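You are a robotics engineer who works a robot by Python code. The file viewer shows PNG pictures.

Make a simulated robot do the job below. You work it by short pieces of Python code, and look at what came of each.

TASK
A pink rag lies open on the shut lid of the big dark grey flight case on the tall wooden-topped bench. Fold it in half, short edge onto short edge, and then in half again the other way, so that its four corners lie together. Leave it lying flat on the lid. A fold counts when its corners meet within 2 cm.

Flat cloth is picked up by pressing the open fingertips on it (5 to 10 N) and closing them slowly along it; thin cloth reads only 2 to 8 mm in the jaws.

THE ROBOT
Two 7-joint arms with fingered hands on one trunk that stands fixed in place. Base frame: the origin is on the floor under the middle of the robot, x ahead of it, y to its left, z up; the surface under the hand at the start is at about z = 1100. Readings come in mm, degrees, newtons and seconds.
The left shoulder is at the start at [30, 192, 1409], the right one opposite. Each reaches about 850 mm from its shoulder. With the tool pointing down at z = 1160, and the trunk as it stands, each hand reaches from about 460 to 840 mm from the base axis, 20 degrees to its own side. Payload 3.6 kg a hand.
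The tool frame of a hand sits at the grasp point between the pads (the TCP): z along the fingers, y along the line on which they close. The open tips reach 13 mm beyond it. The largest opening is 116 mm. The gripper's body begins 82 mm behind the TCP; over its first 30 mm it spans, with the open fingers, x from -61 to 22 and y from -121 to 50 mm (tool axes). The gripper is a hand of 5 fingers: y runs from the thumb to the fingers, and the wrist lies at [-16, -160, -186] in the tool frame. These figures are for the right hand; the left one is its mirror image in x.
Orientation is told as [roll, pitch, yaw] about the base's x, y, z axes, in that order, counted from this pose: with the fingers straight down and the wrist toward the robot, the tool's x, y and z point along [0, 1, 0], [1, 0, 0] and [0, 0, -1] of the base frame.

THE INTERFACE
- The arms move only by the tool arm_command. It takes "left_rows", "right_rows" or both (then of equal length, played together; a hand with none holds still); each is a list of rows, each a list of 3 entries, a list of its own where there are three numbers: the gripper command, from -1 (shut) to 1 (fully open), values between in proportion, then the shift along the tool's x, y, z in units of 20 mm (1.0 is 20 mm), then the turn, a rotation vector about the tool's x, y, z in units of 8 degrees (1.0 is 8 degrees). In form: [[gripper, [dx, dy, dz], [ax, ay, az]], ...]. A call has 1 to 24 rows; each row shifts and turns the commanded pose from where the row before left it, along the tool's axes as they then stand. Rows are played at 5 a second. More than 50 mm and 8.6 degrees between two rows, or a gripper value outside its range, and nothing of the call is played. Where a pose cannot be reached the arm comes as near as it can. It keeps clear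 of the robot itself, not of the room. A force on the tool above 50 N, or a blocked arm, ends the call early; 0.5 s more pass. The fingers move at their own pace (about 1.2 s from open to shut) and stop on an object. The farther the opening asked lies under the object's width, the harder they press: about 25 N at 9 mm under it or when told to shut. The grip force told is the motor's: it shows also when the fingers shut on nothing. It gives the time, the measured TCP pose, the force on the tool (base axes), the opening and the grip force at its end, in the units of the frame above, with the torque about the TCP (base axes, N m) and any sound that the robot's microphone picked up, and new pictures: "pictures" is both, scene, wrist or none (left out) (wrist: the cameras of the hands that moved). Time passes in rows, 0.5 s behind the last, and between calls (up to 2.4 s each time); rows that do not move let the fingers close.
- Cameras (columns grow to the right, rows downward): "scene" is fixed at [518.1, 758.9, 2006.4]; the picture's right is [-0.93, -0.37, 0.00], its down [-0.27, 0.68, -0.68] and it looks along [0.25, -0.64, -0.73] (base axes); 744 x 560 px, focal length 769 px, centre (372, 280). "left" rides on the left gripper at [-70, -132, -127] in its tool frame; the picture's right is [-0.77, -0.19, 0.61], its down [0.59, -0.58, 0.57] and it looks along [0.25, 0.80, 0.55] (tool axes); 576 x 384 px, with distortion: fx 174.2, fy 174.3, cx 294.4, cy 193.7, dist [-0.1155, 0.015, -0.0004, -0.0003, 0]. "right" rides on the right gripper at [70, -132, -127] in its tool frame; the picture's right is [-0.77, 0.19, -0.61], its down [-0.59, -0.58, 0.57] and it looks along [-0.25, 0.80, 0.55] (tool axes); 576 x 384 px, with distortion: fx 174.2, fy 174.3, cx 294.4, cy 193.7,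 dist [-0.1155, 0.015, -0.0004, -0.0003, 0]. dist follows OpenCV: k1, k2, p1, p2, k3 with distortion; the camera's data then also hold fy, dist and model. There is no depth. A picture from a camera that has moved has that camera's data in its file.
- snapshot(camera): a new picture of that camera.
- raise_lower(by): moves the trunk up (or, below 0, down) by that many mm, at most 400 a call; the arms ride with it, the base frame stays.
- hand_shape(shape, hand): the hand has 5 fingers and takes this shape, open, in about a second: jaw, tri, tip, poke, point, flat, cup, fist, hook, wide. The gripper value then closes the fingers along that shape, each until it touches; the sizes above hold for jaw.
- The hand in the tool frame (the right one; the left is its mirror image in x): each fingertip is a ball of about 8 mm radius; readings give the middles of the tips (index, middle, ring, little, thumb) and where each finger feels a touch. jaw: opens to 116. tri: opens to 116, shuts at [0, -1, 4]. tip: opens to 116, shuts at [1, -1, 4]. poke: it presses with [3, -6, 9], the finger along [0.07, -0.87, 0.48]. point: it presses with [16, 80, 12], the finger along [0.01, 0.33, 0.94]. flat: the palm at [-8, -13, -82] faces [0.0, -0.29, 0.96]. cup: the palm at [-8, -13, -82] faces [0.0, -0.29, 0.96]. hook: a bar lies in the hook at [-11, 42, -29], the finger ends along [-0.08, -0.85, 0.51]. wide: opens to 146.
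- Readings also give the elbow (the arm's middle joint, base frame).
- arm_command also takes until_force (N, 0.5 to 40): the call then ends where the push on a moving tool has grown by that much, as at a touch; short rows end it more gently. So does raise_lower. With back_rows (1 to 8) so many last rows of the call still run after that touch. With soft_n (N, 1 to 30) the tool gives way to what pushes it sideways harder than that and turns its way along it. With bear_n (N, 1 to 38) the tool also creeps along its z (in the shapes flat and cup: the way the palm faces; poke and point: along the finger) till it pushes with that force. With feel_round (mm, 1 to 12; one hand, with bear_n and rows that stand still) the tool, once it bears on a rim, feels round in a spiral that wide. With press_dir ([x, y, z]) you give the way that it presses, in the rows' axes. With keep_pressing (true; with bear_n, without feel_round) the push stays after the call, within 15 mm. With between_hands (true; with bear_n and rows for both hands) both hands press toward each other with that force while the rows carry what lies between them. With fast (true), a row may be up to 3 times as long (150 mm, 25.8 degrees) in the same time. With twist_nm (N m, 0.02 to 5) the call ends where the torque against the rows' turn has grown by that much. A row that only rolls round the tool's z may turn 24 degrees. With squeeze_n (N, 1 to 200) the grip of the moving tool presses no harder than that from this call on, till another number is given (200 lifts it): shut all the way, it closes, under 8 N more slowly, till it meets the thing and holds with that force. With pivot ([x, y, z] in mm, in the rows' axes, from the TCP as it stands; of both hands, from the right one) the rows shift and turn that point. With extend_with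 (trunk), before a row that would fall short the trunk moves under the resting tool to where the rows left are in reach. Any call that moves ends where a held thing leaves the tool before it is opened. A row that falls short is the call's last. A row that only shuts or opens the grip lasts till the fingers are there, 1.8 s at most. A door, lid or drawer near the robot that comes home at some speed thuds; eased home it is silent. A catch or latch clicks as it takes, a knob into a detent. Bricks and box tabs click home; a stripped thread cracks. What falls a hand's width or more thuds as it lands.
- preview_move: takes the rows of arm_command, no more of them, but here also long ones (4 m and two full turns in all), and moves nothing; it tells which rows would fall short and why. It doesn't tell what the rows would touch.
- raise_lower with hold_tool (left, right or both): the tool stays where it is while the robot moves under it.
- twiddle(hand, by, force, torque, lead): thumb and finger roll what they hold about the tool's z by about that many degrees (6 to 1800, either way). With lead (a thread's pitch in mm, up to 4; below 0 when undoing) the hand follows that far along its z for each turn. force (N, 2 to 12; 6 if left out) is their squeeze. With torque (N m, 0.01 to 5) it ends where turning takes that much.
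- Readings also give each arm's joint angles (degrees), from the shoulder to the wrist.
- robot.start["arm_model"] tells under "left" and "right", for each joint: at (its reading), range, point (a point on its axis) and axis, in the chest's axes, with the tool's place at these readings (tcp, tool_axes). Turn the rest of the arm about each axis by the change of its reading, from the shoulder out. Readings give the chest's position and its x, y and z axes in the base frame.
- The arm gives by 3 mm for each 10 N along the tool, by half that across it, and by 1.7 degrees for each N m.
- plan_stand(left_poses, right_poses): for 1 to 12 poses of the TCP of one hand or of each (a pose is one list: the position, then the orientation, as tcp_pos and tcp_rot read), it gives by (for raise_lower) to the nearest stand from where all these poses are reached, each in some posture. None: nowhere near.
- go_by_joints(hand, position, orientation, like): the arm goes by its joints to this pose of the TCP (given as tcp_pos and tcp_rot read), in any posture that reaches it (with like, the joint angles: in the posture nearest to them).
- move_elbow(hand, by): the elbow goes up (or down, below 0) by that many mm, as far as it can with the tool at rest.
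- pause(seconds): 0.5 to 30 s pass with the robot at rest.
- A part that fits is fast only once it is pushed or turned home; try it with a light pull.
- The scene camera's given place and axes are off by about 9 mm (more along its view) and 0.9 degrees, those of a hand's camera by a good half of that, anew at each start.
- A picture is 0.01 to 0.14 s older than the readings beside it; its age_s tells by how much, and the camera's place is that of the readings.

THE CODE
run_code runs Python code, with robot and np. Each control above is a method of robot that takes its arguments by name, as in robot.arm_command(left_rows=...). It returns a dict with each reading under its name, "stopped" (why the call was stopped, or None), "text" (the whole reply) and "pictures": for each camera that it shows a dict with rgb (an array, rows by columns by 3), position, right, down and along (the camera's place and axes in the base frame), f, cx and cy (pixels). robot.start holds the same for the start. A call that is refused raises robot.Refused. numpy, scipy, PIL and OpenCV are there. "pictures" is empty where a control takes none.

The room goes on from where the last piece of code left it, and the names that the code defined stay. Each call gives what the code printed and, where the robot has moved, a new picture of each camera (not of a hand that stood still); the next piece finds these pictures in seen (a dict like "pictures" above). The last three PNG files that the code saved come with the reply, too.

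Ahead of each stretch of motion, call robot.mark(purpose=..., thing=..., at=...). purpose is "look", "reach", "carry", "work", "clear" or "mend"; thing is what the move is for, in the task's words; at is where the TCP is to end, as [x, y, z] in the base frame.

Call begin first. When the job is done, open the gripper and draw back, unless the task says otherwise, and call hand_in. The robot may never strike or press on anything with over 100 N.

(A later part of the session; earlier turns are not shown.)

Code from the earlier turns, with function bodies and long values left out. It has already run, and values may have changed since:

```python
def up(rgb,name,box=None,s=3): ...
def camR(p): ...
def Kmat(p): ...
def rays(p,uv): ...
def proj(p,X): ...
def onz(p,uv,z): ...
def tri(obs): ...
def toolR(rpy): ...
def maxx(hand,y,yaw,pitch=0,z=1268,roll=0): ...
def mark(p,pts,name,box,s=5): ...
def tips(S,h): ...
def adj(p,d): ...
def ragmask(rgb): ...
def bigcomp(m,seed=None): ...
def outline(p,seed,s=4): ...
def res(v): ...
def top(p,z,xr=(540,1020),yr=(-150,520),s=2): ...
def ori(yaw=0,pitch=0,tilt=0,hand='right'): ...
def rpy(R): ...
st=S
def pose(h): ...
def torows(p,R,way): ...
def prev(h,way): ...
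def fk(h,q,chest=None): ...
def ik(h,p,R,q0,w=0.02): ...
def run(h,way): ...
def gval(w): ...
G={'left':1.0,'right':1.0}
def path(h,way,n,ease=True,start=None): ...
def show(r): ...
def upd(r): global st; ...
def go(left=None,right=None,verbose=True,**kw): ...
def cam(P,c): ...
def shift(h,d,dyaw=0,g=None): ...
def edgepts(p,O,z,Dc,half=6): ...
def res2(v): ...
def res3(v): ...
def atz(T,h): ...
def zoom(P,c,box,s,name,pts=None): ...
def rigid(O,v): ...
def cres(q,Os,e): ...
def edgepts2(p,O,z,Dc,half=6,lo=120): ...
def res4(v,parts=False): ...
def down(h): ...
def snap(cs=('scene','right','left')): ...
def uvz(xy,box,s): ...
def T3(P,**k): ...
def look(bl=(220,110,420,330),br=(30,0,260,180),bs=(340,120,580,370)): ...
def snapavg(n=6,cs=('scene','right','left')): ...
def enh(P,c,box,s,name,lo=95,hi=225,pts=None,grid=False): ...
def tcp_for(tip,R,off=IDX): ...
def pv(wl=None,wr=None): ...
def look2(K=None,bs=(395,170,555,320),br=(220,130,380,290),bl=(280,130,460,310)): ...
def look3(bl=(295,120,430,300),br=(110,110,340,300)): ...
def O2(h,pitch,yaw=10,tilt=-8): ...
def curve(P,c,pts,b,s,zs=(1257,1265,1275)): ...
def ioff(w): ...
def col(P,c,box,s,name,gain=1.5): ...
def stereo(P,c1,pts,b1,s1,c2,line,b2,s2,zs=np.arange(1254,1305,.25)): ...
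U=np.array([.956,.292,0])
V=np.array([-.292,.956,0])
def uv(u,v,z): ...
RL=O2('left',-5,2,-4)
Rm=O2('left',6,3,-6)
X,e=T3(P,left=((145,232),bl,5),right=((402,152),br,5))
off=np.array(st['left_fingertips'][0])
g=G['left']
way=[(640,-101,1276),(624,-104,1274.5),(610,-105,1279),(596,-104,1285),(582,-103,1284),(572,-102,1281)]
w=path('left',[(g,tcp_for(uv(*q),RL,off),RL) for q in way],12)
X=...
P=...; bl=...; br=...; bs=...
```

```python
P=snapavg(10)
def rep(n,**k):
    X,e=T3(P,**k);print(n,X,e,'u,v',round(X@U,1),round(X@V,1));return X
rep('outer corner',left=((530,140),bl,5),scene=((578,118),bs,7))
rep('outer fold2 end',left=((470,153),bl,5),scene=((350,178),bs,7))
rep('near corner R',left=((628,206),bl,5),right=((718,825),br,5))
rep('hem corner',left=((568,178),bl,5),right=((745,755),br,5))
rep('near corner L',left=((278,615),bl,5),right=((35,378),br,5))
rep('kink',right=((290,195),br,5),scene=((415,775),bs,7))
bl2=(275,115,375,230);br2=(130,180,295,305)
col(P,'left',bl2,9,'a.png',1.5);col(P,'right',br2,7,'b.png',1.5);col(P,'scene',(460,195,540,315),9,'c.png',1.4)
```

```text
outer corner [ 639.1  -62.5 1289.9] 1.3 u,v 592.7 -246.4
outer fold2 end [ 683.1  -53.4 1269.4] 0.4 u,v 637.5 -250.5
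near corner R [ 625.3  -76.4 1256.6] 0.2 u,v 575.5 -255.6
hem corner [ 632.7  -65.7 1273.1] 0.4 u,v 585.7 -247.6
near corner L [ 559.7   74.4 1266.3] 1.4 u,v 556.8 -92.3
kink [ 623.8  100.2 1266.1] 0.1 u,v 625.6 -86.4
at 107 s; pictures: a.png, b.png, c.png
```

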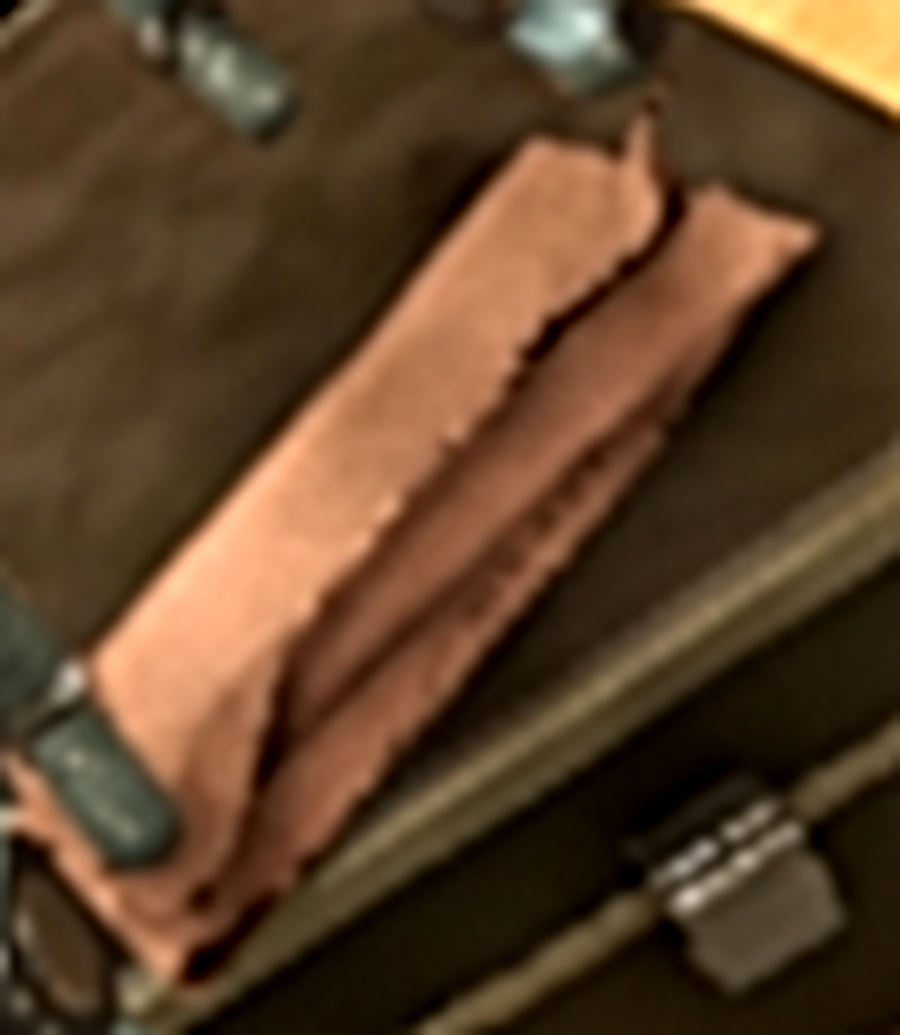

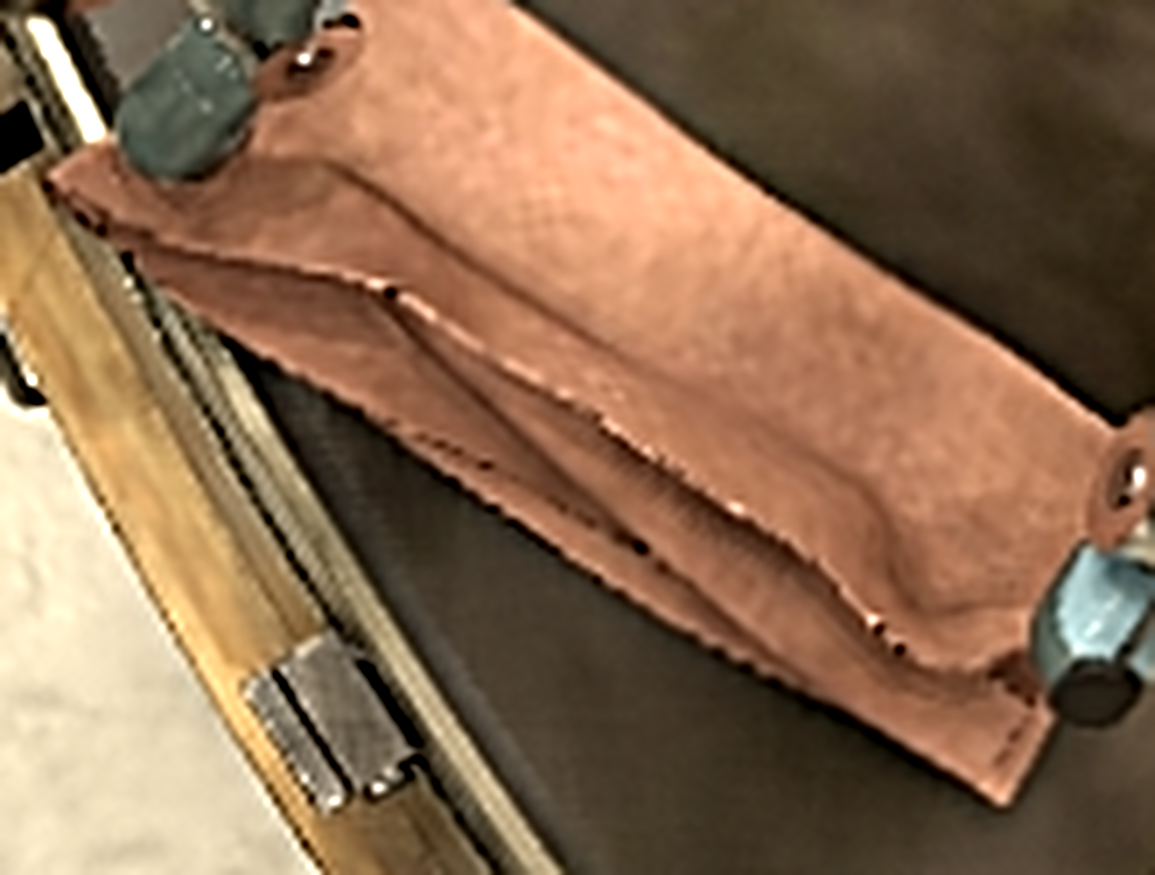

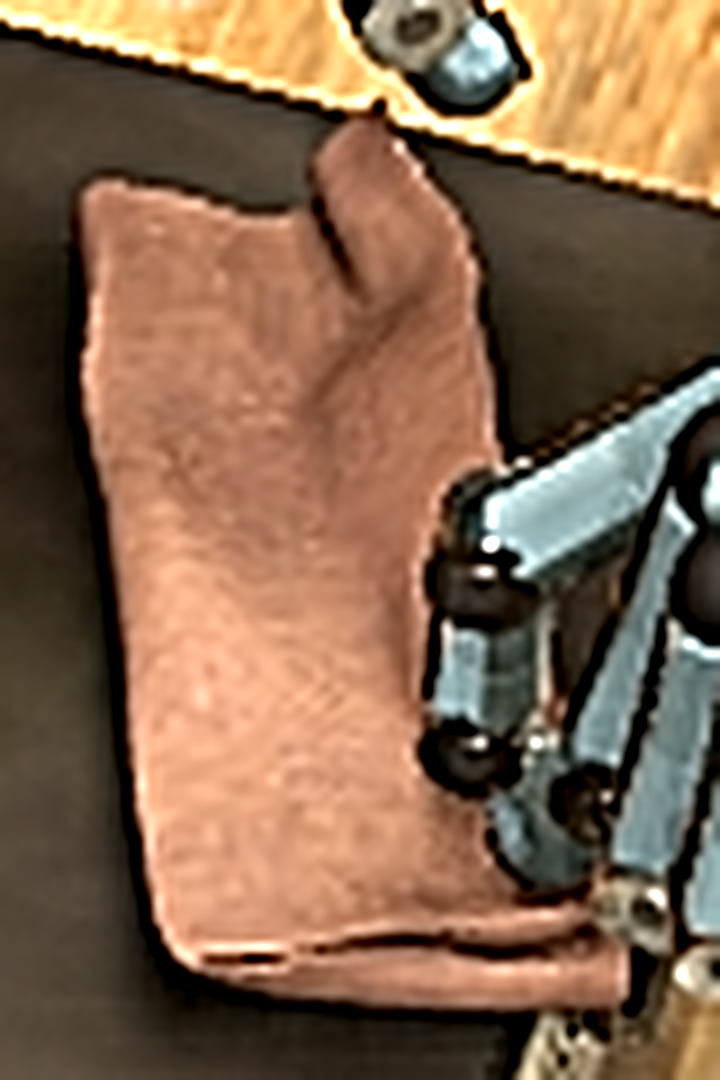

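```python
off=np.array(st['left_fingertips'][0]);g=G['left']
w=path('left',[(g,tcp_for(uv(579,-102,1285),RL,off),RL),(g,tcp_for(uv(587,-104,1283),RL,off),RL),(g,tcp_for(uv(589,-104,1274),RL,off),RL)],4)
R2=O2('left',-5,14,-4)
w2=path('left',[(g,tcp_for(uv(624,-104,1274),R2,off),R2)],7,start=w[-1][1:])
if pv(wl=w+w2):
    robot.mark(purpose='reach',thing='pink rag',at=w[-1][1].round().tolist())
    go(left=w,verbose=False)
    robot.mark(purpose='work',thing='pink rag',at=w2[-1][1].round().tolist())
    p,R=pose('left');t0=p+R@off
    w2=[(g,p,R)]+path('left',[(g,tcp_for(t0+35*U,R2,off),R2)],7)
    go(left=w2,verbose=False,bear_n=3,press_dir=down('left'),keep_pressing=True)
    P=snapavg(8);print(tips(st,'left')[[0,4]])
    bl=(240,100,440,280);br=(130,130,330,320);bs=(420,190,560,330)
    zoom(P,'left',bl,5,'a.png');zoom(P,'right',br,5,'b.png');zoom(P,'scene',bs,7,'c.png')
```

```text
['every row is in reach']
stopped None; time_s 108.7; left_tcp_pos [552.4, 73.1, 1281.4]; left_tcp_rot [-4.0, 4.9, -2.1]; left_wrist_force [0.3, -0.2, -0.4]; left_gripper_width 69.7; left_grasp_force 0.1; right_tcp_pos [672.3, -35.1, 1309.9]; right_tcp_rot [4.8, 8.1, 26.0]; right_wrist_force [-0.9, 0.4, -0.7]; right_gripper_width 80.9; right_grasp_force 0.1; 
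stopped None; time_s 110.8; left_tcp_pos [588.3, 92.2, 1276.0]; left_tcp_rot [-4.2, 5.0, -14.1]; left_wrist_force [-0.6, 1.3, 3.0]; left_gripper_width 69.1; left_grasp_force 0.2; right_tcp_pos [671.9, -35.0, 1310.0]; right_tcp_rot [4.9, 8.0, 26.0]; right_wrist_force [-0.3, 0.1, -0.4]; right_gripper_width 80.9; right_grasp_force 0.0; 
[[ 628.1   82.  1268. ]
 [ 545.1  102.6 1274.4]]
at 111 s; pictures: scene, left, a.png, b.png, c.png
```

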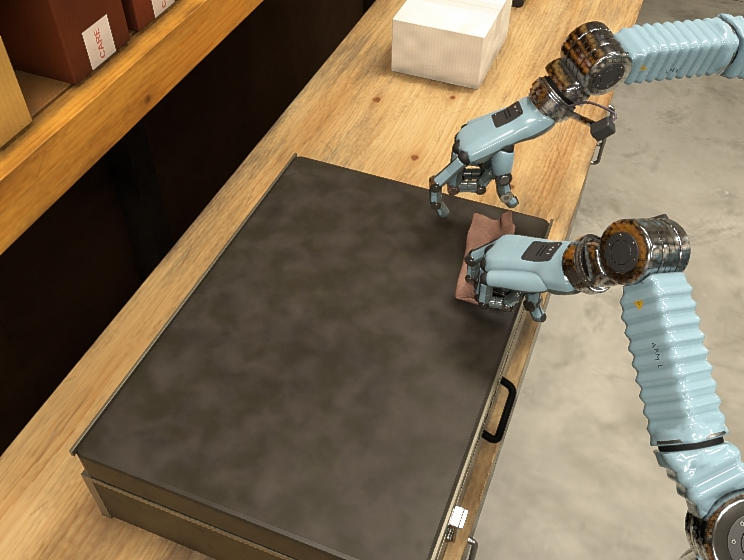

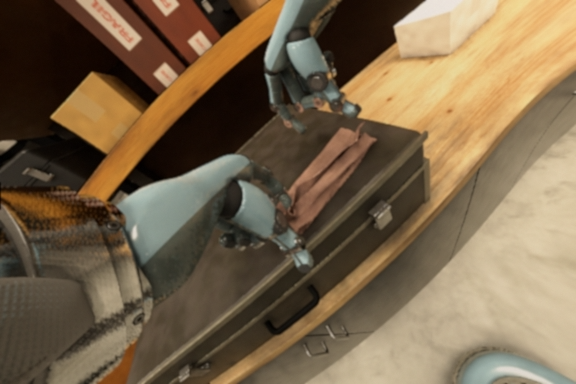

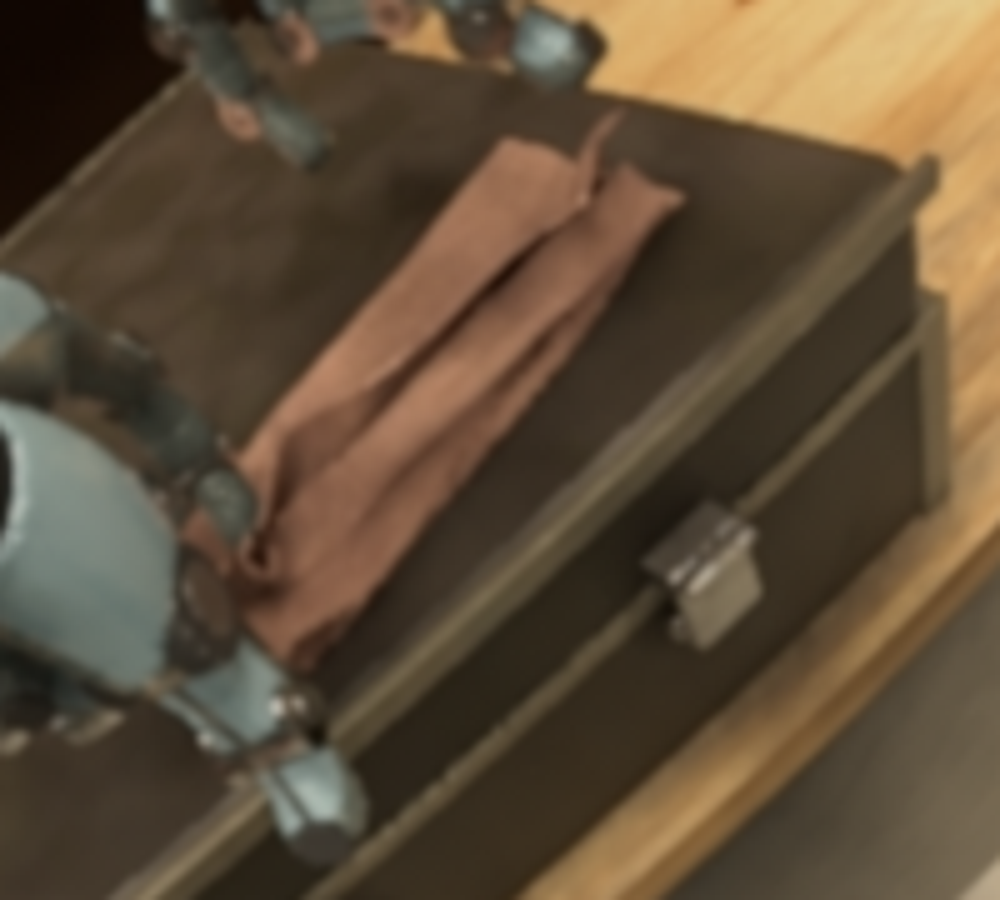

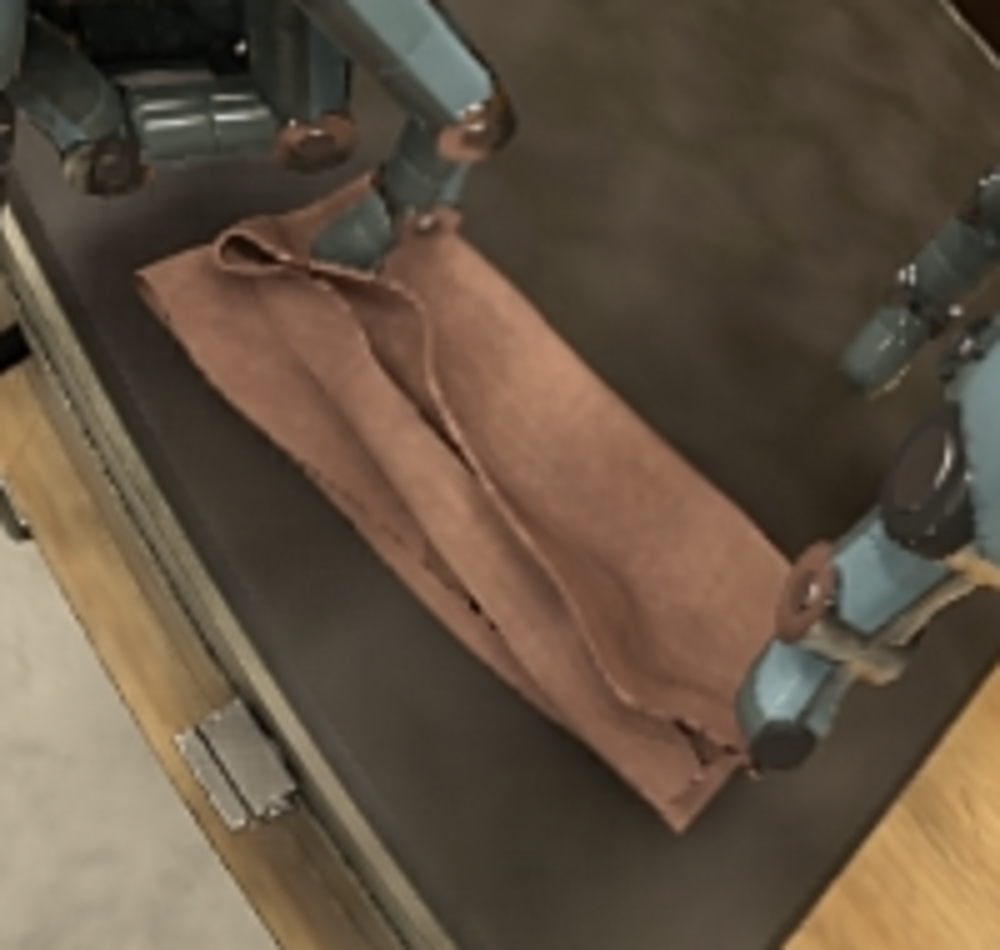

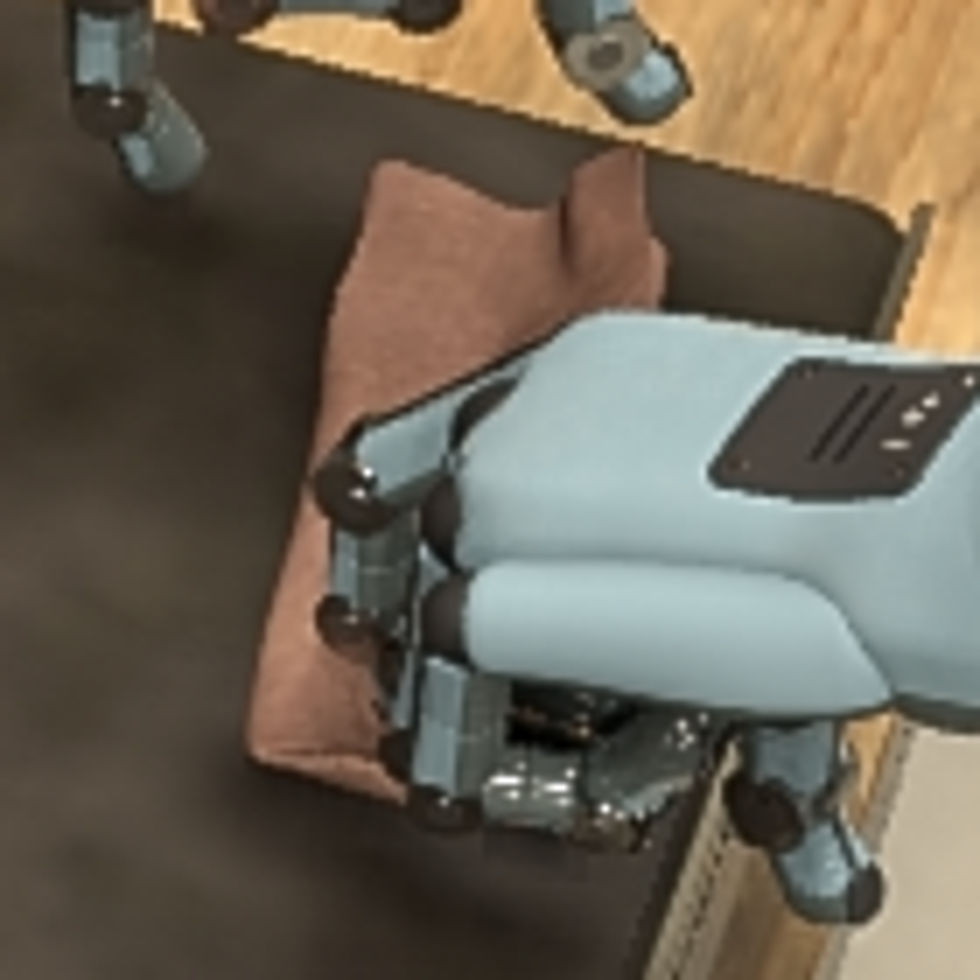

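```python
P=snapavg(12)
bl2=(275,112,385,240);br2=(150,160,295,305)
col(P,'left',bl2,8,'a.png',1.5);col(P,'right',br2,7,'b.png',1.5)
rep('outer corner',left=((622,110),bl,5),right=((757,772),br,5),scene=((640,145),bs,7))
rep('outer fold2 end',left=((503,138),bl,5),scene=((378,162),bs,7))
rep('near corner R',left=((686,198),bl,5),right=((682,832),br,5))
rep('hem corner',left=((622,162),bl,5),right=((710,765),br,5))
rep('near corner L',left=((300,668),bl,5),right=((135,273),br,5))
rep('kink',right=((385,172),br,5),scene=((248,748),bs,7))
```

```text
outer corner [ 626.7  -67.3 1285.2] 0.6 u,v 579.5 -247.3
outer fold2 end [ 678.8  -59.6 1269.3] 0.0 u,v 631.5 -255.2
near corner R [ 619.7  -72.3 1252.2] 0.4 u,v 571.4 -250.0
hem corner [ 626.   -61.8 1272.3] 1.1 u,v 580.4 -241.9
near corner L [ 585.    92.9 1262.3] 1.3 u,v 586.4 -82.0
kink [ 653.4  102.8 1261.5] 1.9 u,v 654.7 -92.5
at 111 s; pictures: a.png, b.png
```

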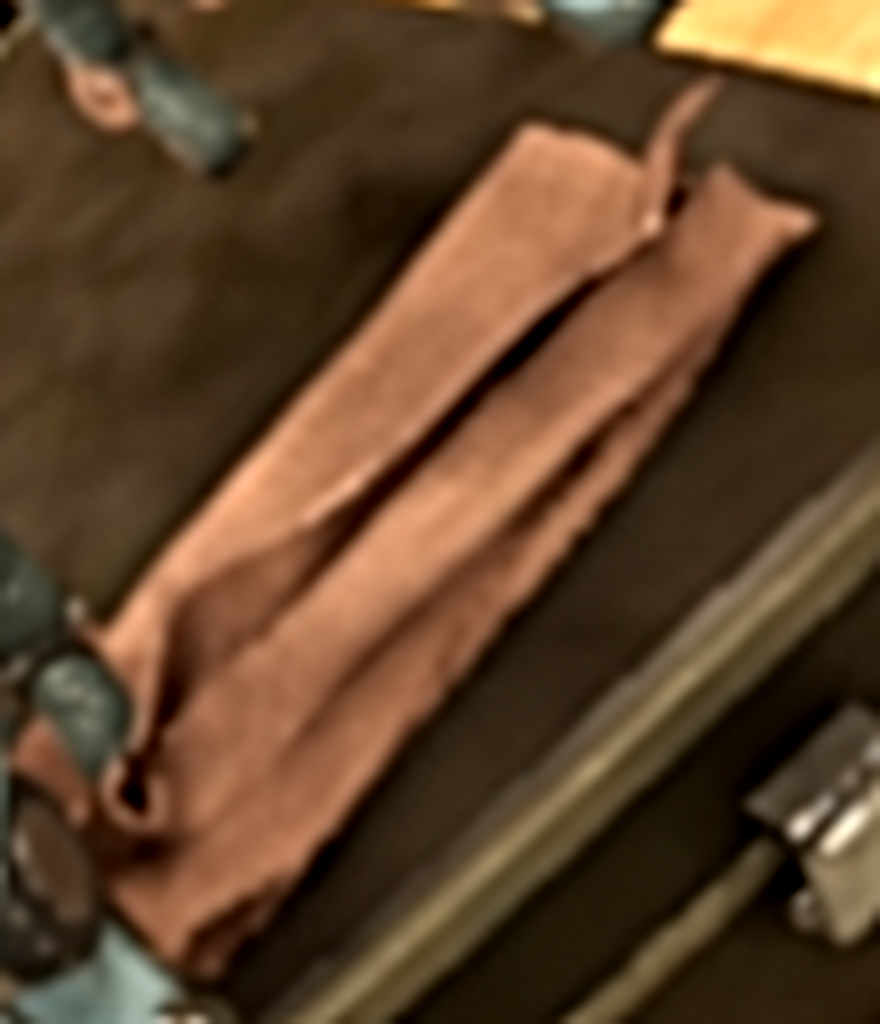

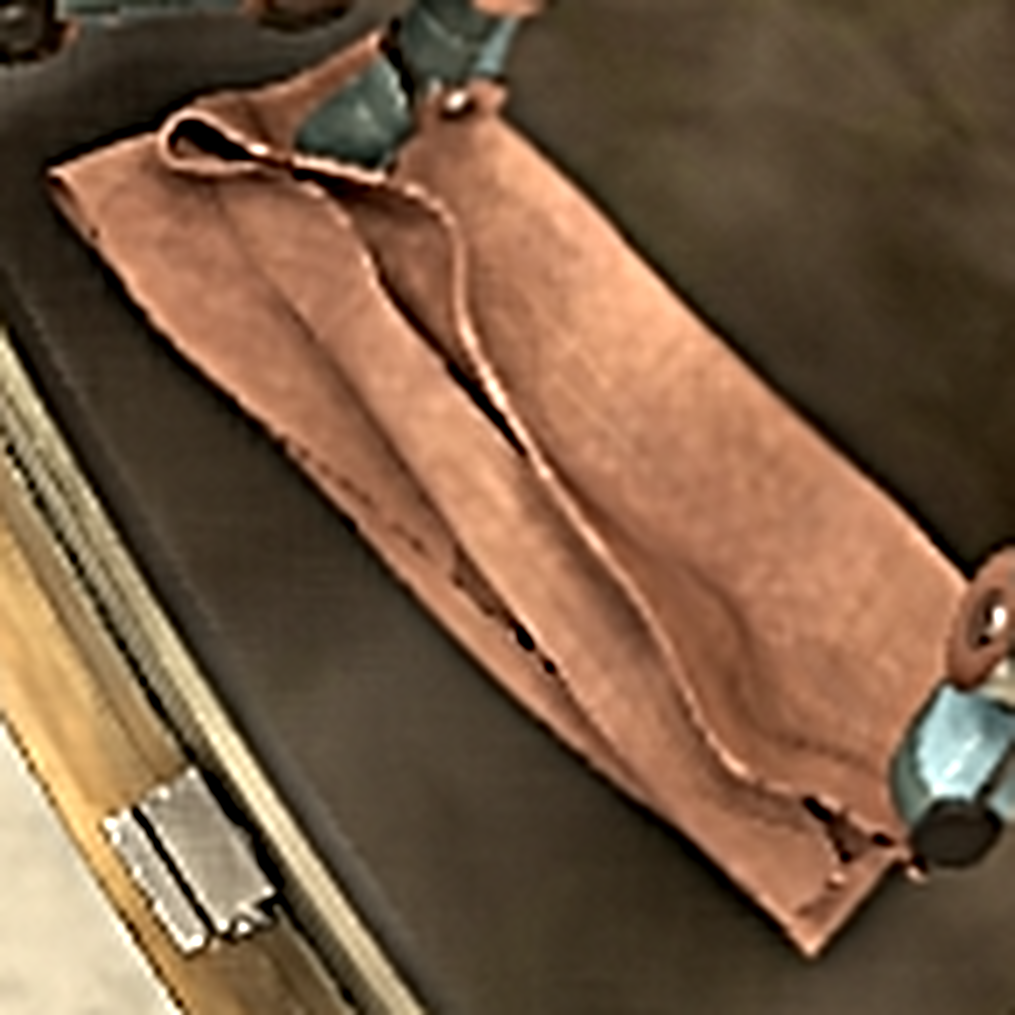

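```python
print('outer edge');OE=stereo(P,'right',[(330,172),(430,200),(460,270),(480,375),(545,475),(610,565),(665,655),(725,760),(790,790)],br2,7,'left',[(135,760),(160,680),(170,605),(220,570),(310,520),(370,475),(470,380),(560,300),(655,228),(665,160),(715,85)],bl2,8)
print('inner edge');IE=stereo(P,'right',[(335,205),(375,270),(420,340),(470,395),(520,450)],br2,7,'left',[(150,750),(200,690),(265,635),(340,550),(420,470),(520,370),(600,280),(720,168)],bl2,8)
print('crease');CR=stereo(P,'right',[(280,290),(350,385),(430,495),(490,590),(560,685),(630,775)],br2,7,'left',[(215,830),(290,745),(350,675),(430,590),(520,500),(600,420),(690,330),(770,240)],bl2,8)
print('near edge');N=stereo(P,'right',[(120,280),(200,365),(290,450),(400,570),(490,665),(600,765)],br2,7,'left',[(210,970),(300,870),(400,750),(480,660),(560,560),(640,460),(710,350),(770,260)],bl2,8)
rep('top L corner',left=((125,815),bl2,8),right=((165,140),br2,7))
print(np.array(st['right_fingertips']))
```

```text
outer edge
(330, 172) [ 617.4   68.9 1279. ] 0.01
(430, 200) [ 627.2   56.8 1282. ] 0.04
(460, 270) [ 625.5   44.6 1280.5] 0.1
(480, 375) [ 618.1   27.3 1282. ] 0.05
(545, 475) [ 617.7    9.4 1281.8] 0.03
(610, 565) [ 618.2   -6.7 1281.2] 0.04
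(665, 655) [ 616.8  -21.7 1281.8] 0.09
(725, 760) [ 615.2  -38.4 1281. ] 0.03
(790, 790) [ 617.   -46.7 1288.5] 0.07
inner edge
(335, 205) [ 618.1   67.  1271.8] 0.06
(375, 270) [ 617.6   53.7 1272.2] 0.03
(420, 340) [ 616.4   39.  1274.8] 0.09
(470, 395) [ 618.5   27.9 1273.8] 0.07
(520, 450) [ 620.7   16.9 1272.2] 0.08
crease
(280, 290) [ 607.6   62.5 1259.5] 0.07
(350, 385) [ 608.    41.7 1262.2] 0.09
(430, 495) [ 608.5   19.7 1263.5] 0.05
(490, 590) [ 607.3    2.  1265.5] 0.06
(560, 685) [ 607.8  -15.5 1265.8] 0.05
(630, 775) [ 608.5  -32.2 1265.8] 0.03
near edge
(120, 280) [ 588.    74.7 1258.2] 0.07
(200, 365) [ 592.    56.9 1257. ] 0.03
(290, 450) [ 597.4   39.2 1254. ] 0.13
(400, 570) [ 601.4   13.9 1254. ] 0.18
(490, 665) [ 604.6   -6.  1254. ] 0.09
(600, 765) [ 609.   -28.3 1255.8] 0.06
top L corner [ 598.8   83.1 1280.7] 1.1 u,v 596.7 -95.4
[[ -0.4  48.2   5.3]
 [ -8.8 -19.8 -40.7]
 [-25.3 -25.7 -52. ]
 [-37.4 -29.2 -60.5]
 [ -0.5 -48.4   4.6]]
at 111 s; pictures: none, as the robot has not moved
```

```python
CO=np.array([0,0,4.5])
RZ=ori(18,18,-8)
Rm=ori(21,8,-7)
way=[(gval(50),tcp_for((630,6,1313),Rm,CO),Rm),(gval(28),tcp_for((613,31,1298),RZ,CO),RZ),(gval(26),tcp_for((613,33,1279.5),RZ,CO),RZ)]
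w=path('right',way,8)
w+=[(gval(16),tcp_for((612.5,33,1277.8),RZ,CO),RZ),(gval(9),tcp_for((612,33,1276.6),RZ,CO),RZ),(gval(5),tcp_for((612,33,1276),RZ,CO),RZ)]
for g,p,R in w: 
    ww=(g+1)*58;print(p+R@ioff(ww),p+R@np.array([0,-ww/2-8.5,4.5]))
ws=path('right',[(gval(5),tcp_for(q,RZ,CO),RZ) for q in [(617,0,1276.5),(622,-28,1277),(630,-65,1277),(634,-88,1277)]],12,start=w[-1][1:])
ws=[(gval(5),p,R) for g,p,R in ws]
ok=pv(wr=w+ws)
```

```text
[ 705.4   -9.  1304. ] [ 622.2  -48.3 1312.9]
[ 693.2   -2.2 1309.5] [ 614.9  -37.4 1312.6]
[ 679.4    6.  1314. ] [ 607.4  -24.5 1311.2]
[ 665.4   14.9 1316.9] [ 600.9  -10.5 1309. ]
[ 651.1   24.7 1317.2] [ 595.5    4.4 1305.7]
[ 638.4   34.3 1311.4] [ 591.7   18.3 1298. ]
[ 633.2   38.2 1302.2] [ 592.8   25.1 1288.5]
[ 632.4   39.3 1286.1] [ 593.6   26.7 1272.9]
[ 627.4   37.8 1282.9] [ 597.6   28.2 1272.7]
[ 623.8   36.8 1280.6] [ 600.2   29.2 1272.6]
[ 621.9   36.2 1279.4] [ 602.1   29.8 1272.6]
['every row is in reach']
at 111 s; pictures: scene
```

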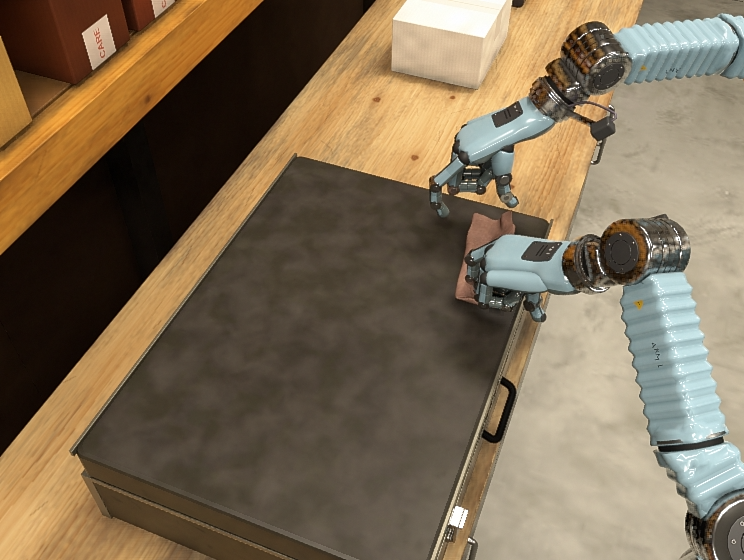

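```python
pl,Rl=pose('left');cl=pl+Rl@np.array([-70,-132,-127.]);print(cl)
def camd(w): return [round(float(np.linalg.norm(p+R@np.array([70,-132,-127.])-cl))) for g,p,R in w]
print(camd(w))
RZ=ori(24,20,-8)
Rm=ori(25,17,-8)
way=[(gval(44),tcp_for((630,0,1312),Rm,CO),Rm),(gval(28),tcp_for((613,30,1298),RZ,CO),RZ),(gval(26),tcp_for((613,32,1280),RZ,CO),RZ)]
w=path('right',way,9)
w+=[(gval(16),tcp_for((612.5,32,1278.2),RZ,CO),RZ),(gval(9),tcp_for((612,32,1277),RZ,CO),RZ),(gval(5),tcp_for((612,32,1276.3),RZ,CO),RZ)]
print(camd(w))
for g,p,R in w: 
    ww=(g+1)*58;print(p+R@ioff(ww),p+R@np.array([0,-ww/2-8.5,4.5]),p+R@np.array([70,-132,-127.]))
ws=path('right',[(gval(5),tcp_for(q,RZ,CO),RZ) for q in [(617,0,1276.5),(622,-28,1277),(630,-65,1277),(634,-88,1277)]],12,start=w[-1][1:])
ws=[(gval(5),p,R) for g,p,R in ws]
ok=pv(wr=w+ws)
```

```text
[ 457.2   62.7 1418.8]
[123, 107, 88, 69, 52, 45, 51, 61, 63, 64, 64]
[131, 125, 116, 106, 96, 89, 73, 70, 78, 80, 81, 81]
[ 710.4  -14.  1302.8] [ 626.8  -54.7 1311.7] [ 536.9  -34.2 1456.5]
[ 703.9  -13.  1307.6] [ 624.5  -51.5 1310.6] [ 524.9  -36.7 1451.2]
[ 694.8  -10.  1312.2] [ 620.9  -45.6 1308.9] [ 509.9  -37.5 1443.3]
[ 683.6   -4.6 1316. ] [ 616.1  -36.9 1306.8] [ 493.   -35.7 1433.1]
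[ 671.     2.7 1318.8] [ 610.3  -26.  1304.8] [ 475.6  -31.4 1421.2]
[ 657.9   11.3 1320.7] [ 604.3  -13.8 1303.2] [ 458.8  -25.2 1408.7]
[ 640.7   28.8 1315. ] [ 595.9    8.4 1298.3] [ 442.5   -5.2 1396.9]
[ 632.1   39.2 1303. ] [ 593.9   22.1 1287.7] [ 435.2    7.3 1381.7]
[ 631.5   40.2 1287.4] [ 594.5   23.8 1272.6] [ 435.2    8.7 1366.4]
[ 626.7   38.3 1283.8] [ 598.3   25.7 1272.6] [ 434.7    8.7 1364.6]
[ 623.2   37.  1281.4] [ 600.8   27.  1272.6] [ 434.2    8.7 1363.4]
[ 621.4   36.2 1280.1] [ 602.6   27.8 1272.5] [ 434.2    8.7 1362.7]
['every row is in reach']
at 111 s; pictures: scene
```

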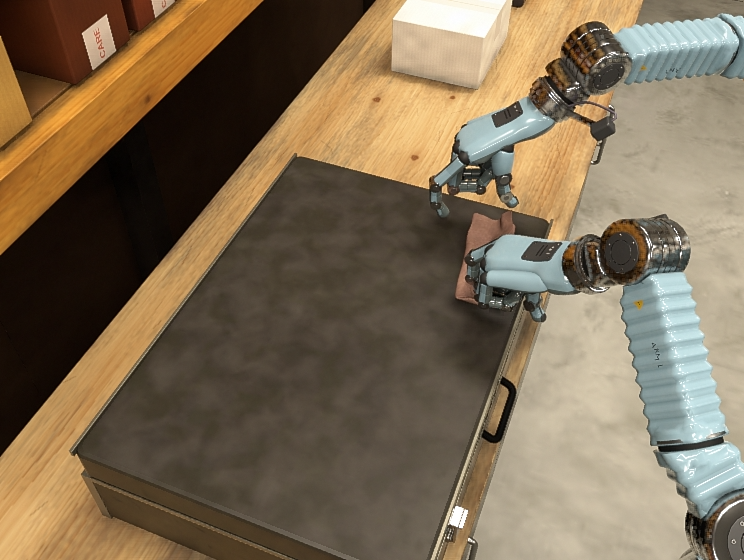

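```python
robot.mark(purpose='mend',thing='turned-back hem of the rag',at=w[-1][1].round().tolist())
go(right=w,verbose=False)
P=snapavg(8);print(tips(st,'right')[[0,4]],tips(st,'left')[[0]],st.get('left_still pressing with'))
bl=(260,100,420,260);br=(180,130,400,330);bs=(420,190,560,330)
zoom(P,'left',bl,6,'a.png');zoom(P,'right',br,5,'b.png');zoom(P,'scene',bs,7,'c.png')
```

```text
stopped None; time_s 114.6; left_tcp_pos [588.8, 91.8, 1275.9]; left_tcp_rot [-4.2, 4.9, -14.0]; left_wrist_force [-0.1, -0.5, 3.8]; left_gripper_width 69.4; left_grasp_force 0.0; right_tcp_pos [610.7, 29.9, 1279.4]; right_tcp_rot [8.2, -19.8, 23.8]; right_wrist_force [-0.2, 0.6, -0.6]; right_gripper_width 6.1; right_grasp_force 5.9; 
[[ 616.2   35.9 1279. ]
 [ 601.7   27.9 1273.4]] [[ 628.9   81.8 1267.1]] 3
at 115 s; pictures: scene, right, a.png, b.png, c.png
```

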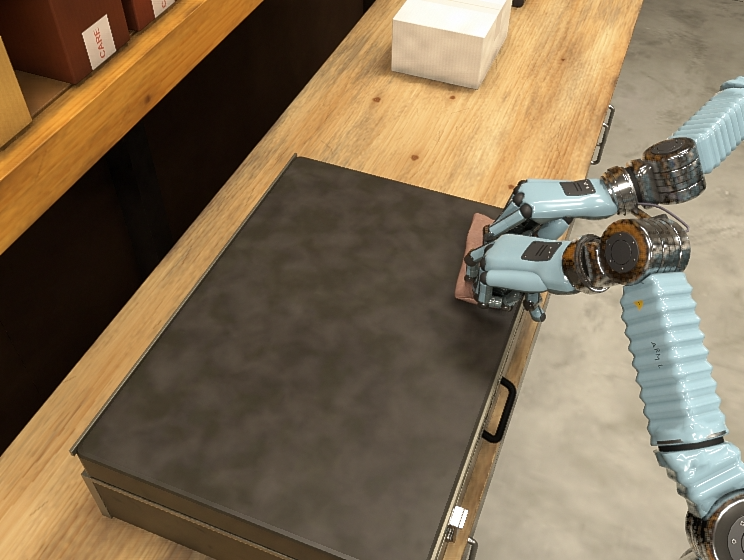

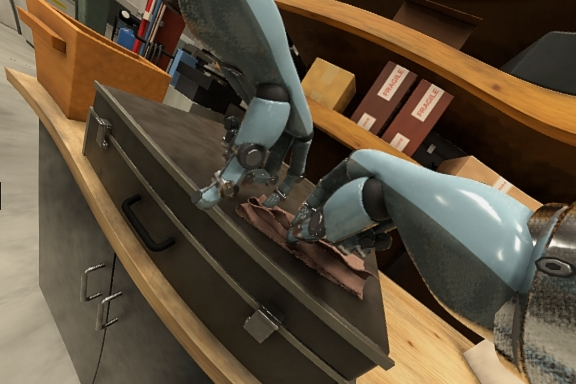

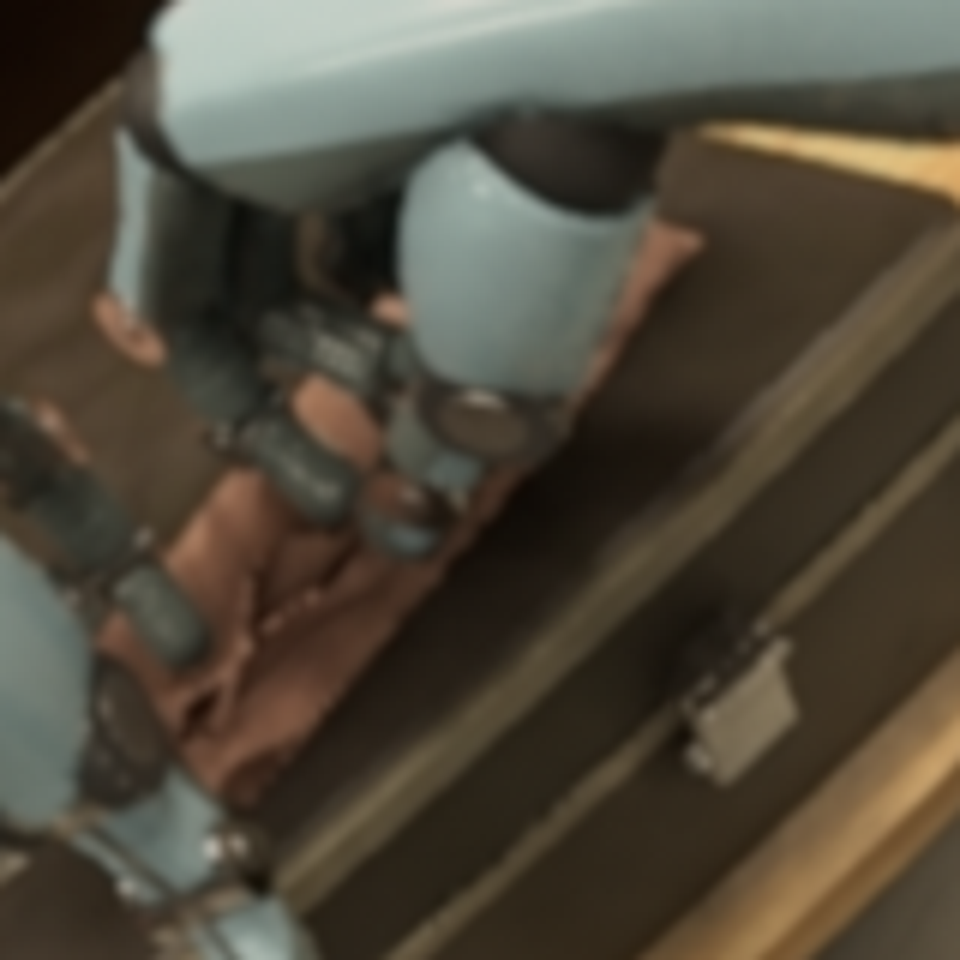

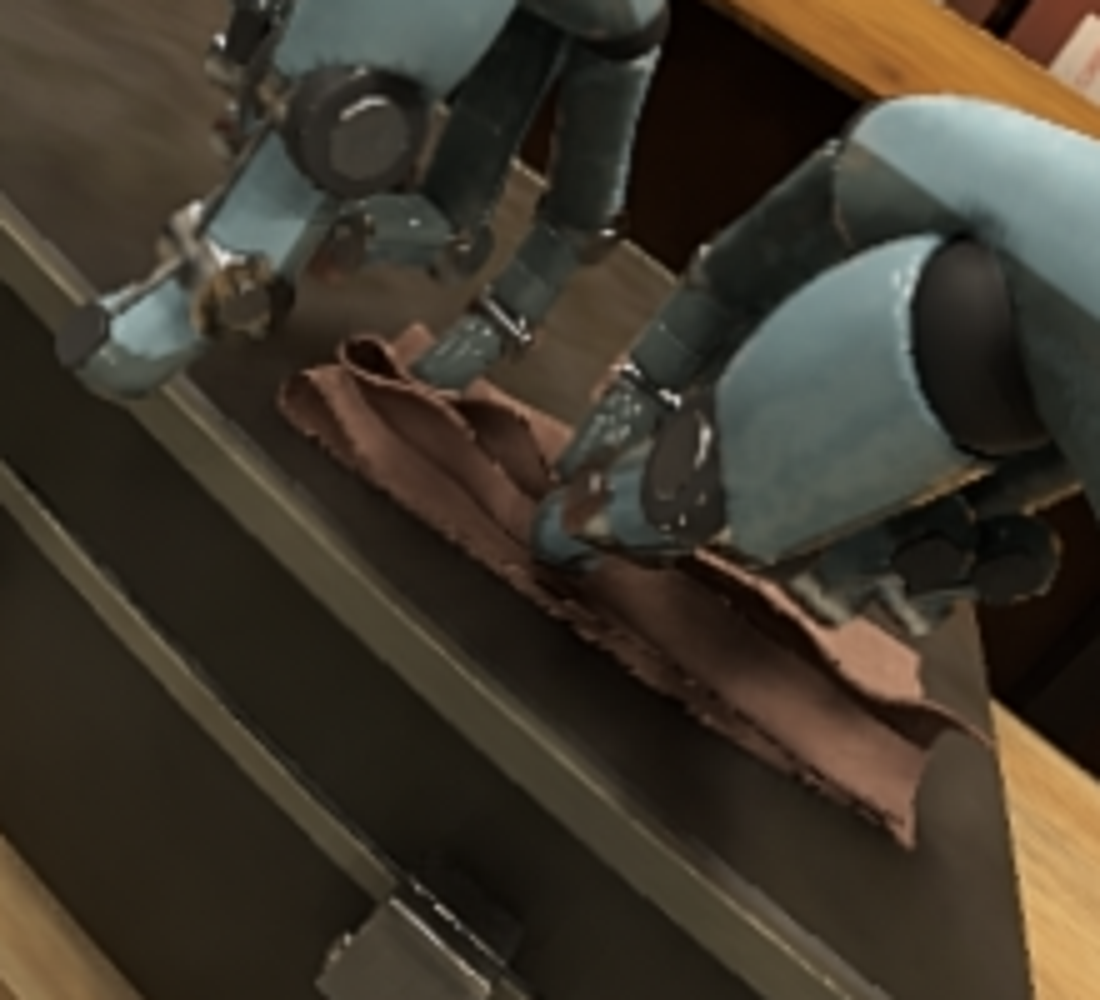

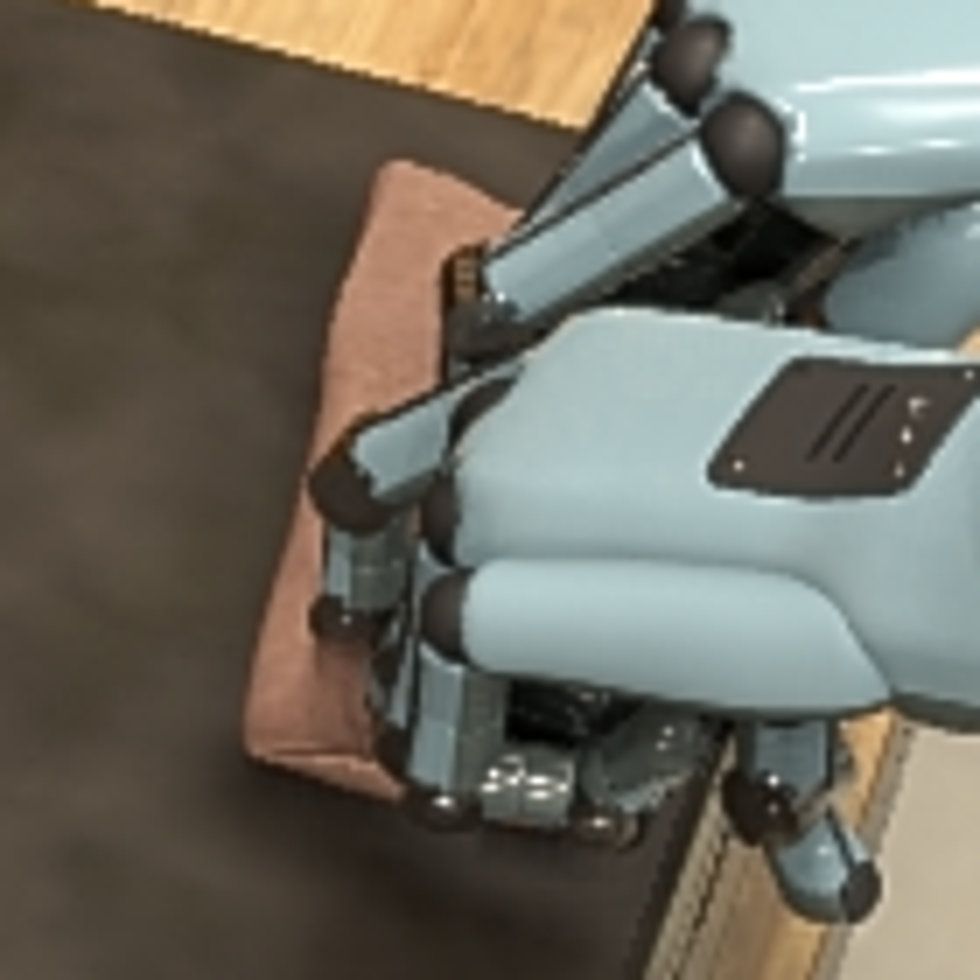

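```python
print(st['right_touch'] if 'right_touch' in st else None);print(st['text'][-900:])
col(P,'right',(232,190,382,305),7,'a.png',1.9);col(P,'left',(275,160,355,240),12,'b.png',1.9)
```

```text
[[-5.1, 16.9, 13.3], None, None, None, None]
p_force: 0.0
left_shape: tip
left_fingertips: [[0.4, 41.9, 5.2], [10.6, -20.1, -41.4], [26.2, -26.2, -51.7], [37.6, -27.7, -60.7], [0.0, -44.1, 5.5]]
left_joint angles: [57.3, 42.5, -28.1, 102.4, 48.8, -86.3, 37.4]
left_elbow: [296.3, 346.4, 1322.1]
right_tcp_pos: [610.7, 29.9, 1279.4]
right_tcp_rot: [8.2, -19.8, 23.8]
right_wrist_force: [-0.2, 0.6, -0.6]
right_moment: [0.02, 0.0, -0.01]
right_gripper_width: 6.1
right_grasp_force: 5.9
right_shape: tip
right_fingertips: [[2.8, 6.9, 3.3], [-10.0, -19.4, -42.1], [-26.2, -27.1, -57.7], [-37.6, -29.0, -65.5], [1.4, -10.6, 2.8]]
right_joint angles: [72.4, 51.0, -66.6, 107.1, -152.4, 45.0, -106.3]
right_elbow: [305.2, -355.2, 1398.5]
right joints allow a turn about the tool's z of: [40.0, -80.0]
trunk travel left (down, up): [-601.0, 161.0]
chest position: [1.6, 0.1, 1409.8]
chest axes: [[1.0, 0.0, -0.0074], [0.0, 1.0, 0.0], [0.0074, 0.0, 1.0]]
at 115 s; pictures: a.png, b.png
```

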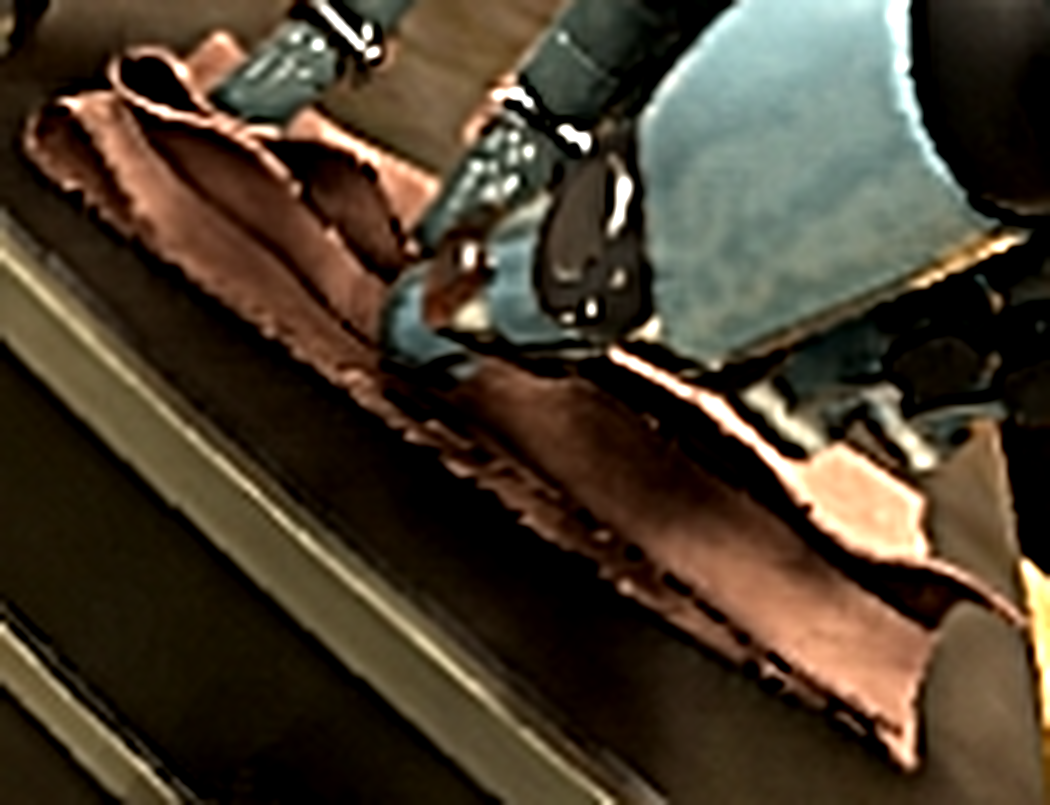

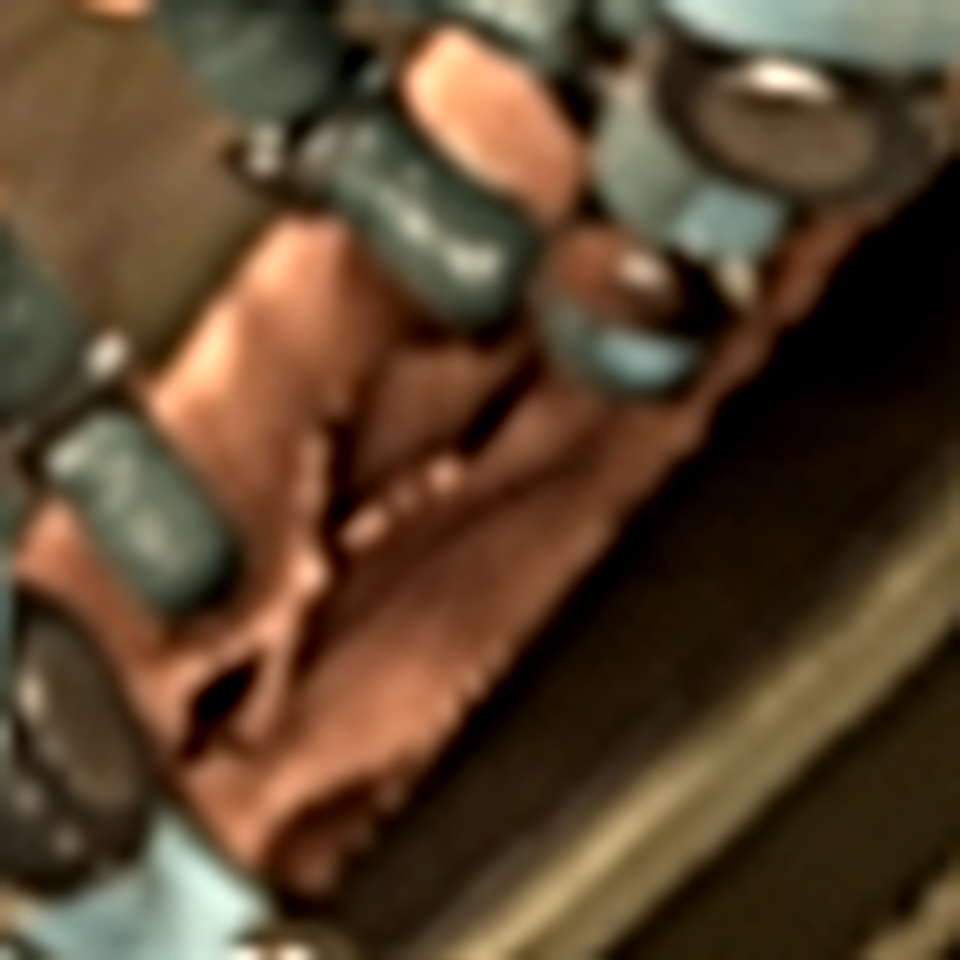

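```python
p,R=pose('right')
g=gval(10)
ws=[(g,p,R)]+path('right',[(g,tcp_for(q,RZ,CO),RZ) for q in [(617,0,1275.7),(622.5,-28,1276),(629,-56,1276)]],10)
ws=[(g,p_,R_) for _,p_,R_ in ws]
if pv(wr=ws):
    robot.mark(purpose='mend',thing='turned-back hem of the rag',at=ws[-1][1].round().tolist())
    go(right=ws,verbose=False)
    P=snapavg(8);print(tips(st,'right')[[0,4]],tips(st,'left')[[0]])
    bl=(270,100,420,250);br=(170,130,370,310);bs=(420,190,560,330)
    col(P,'left',bl,7,'a.png',1.5);col(P,'right',br,5,'b.png',1.6);zoom(P,'scene',bs,7,'c.png')
```

```text
['every row is in reach']
stopped None; time_s 117.6; left_tcp_pos [588.5, 92.1, 1276.3]; left_tcp_rot [-4.1, 4.7, -14.1]; left_wrist_force [-0.7, -0.2, 4.3]; left_gripper_width 70.6; left_grasp_force 0.0; right_tcp_pos [630.1, -58.9, 1280.9]; right_tcp_rot [7.7, -20.2, 24.3]; right_wrist_force [-0.1, 0.6, -0.1]; right_gripper_width 11.8; right_grasp_force 4.2; 
[[ 637.4  -53.2 1280.3]
 [ 621.1  -61.  1274.8]] [[ 629.6   81.5 1268.1]]
at 118 s; pictures: scene, right, a.png, b.png, c.png
```

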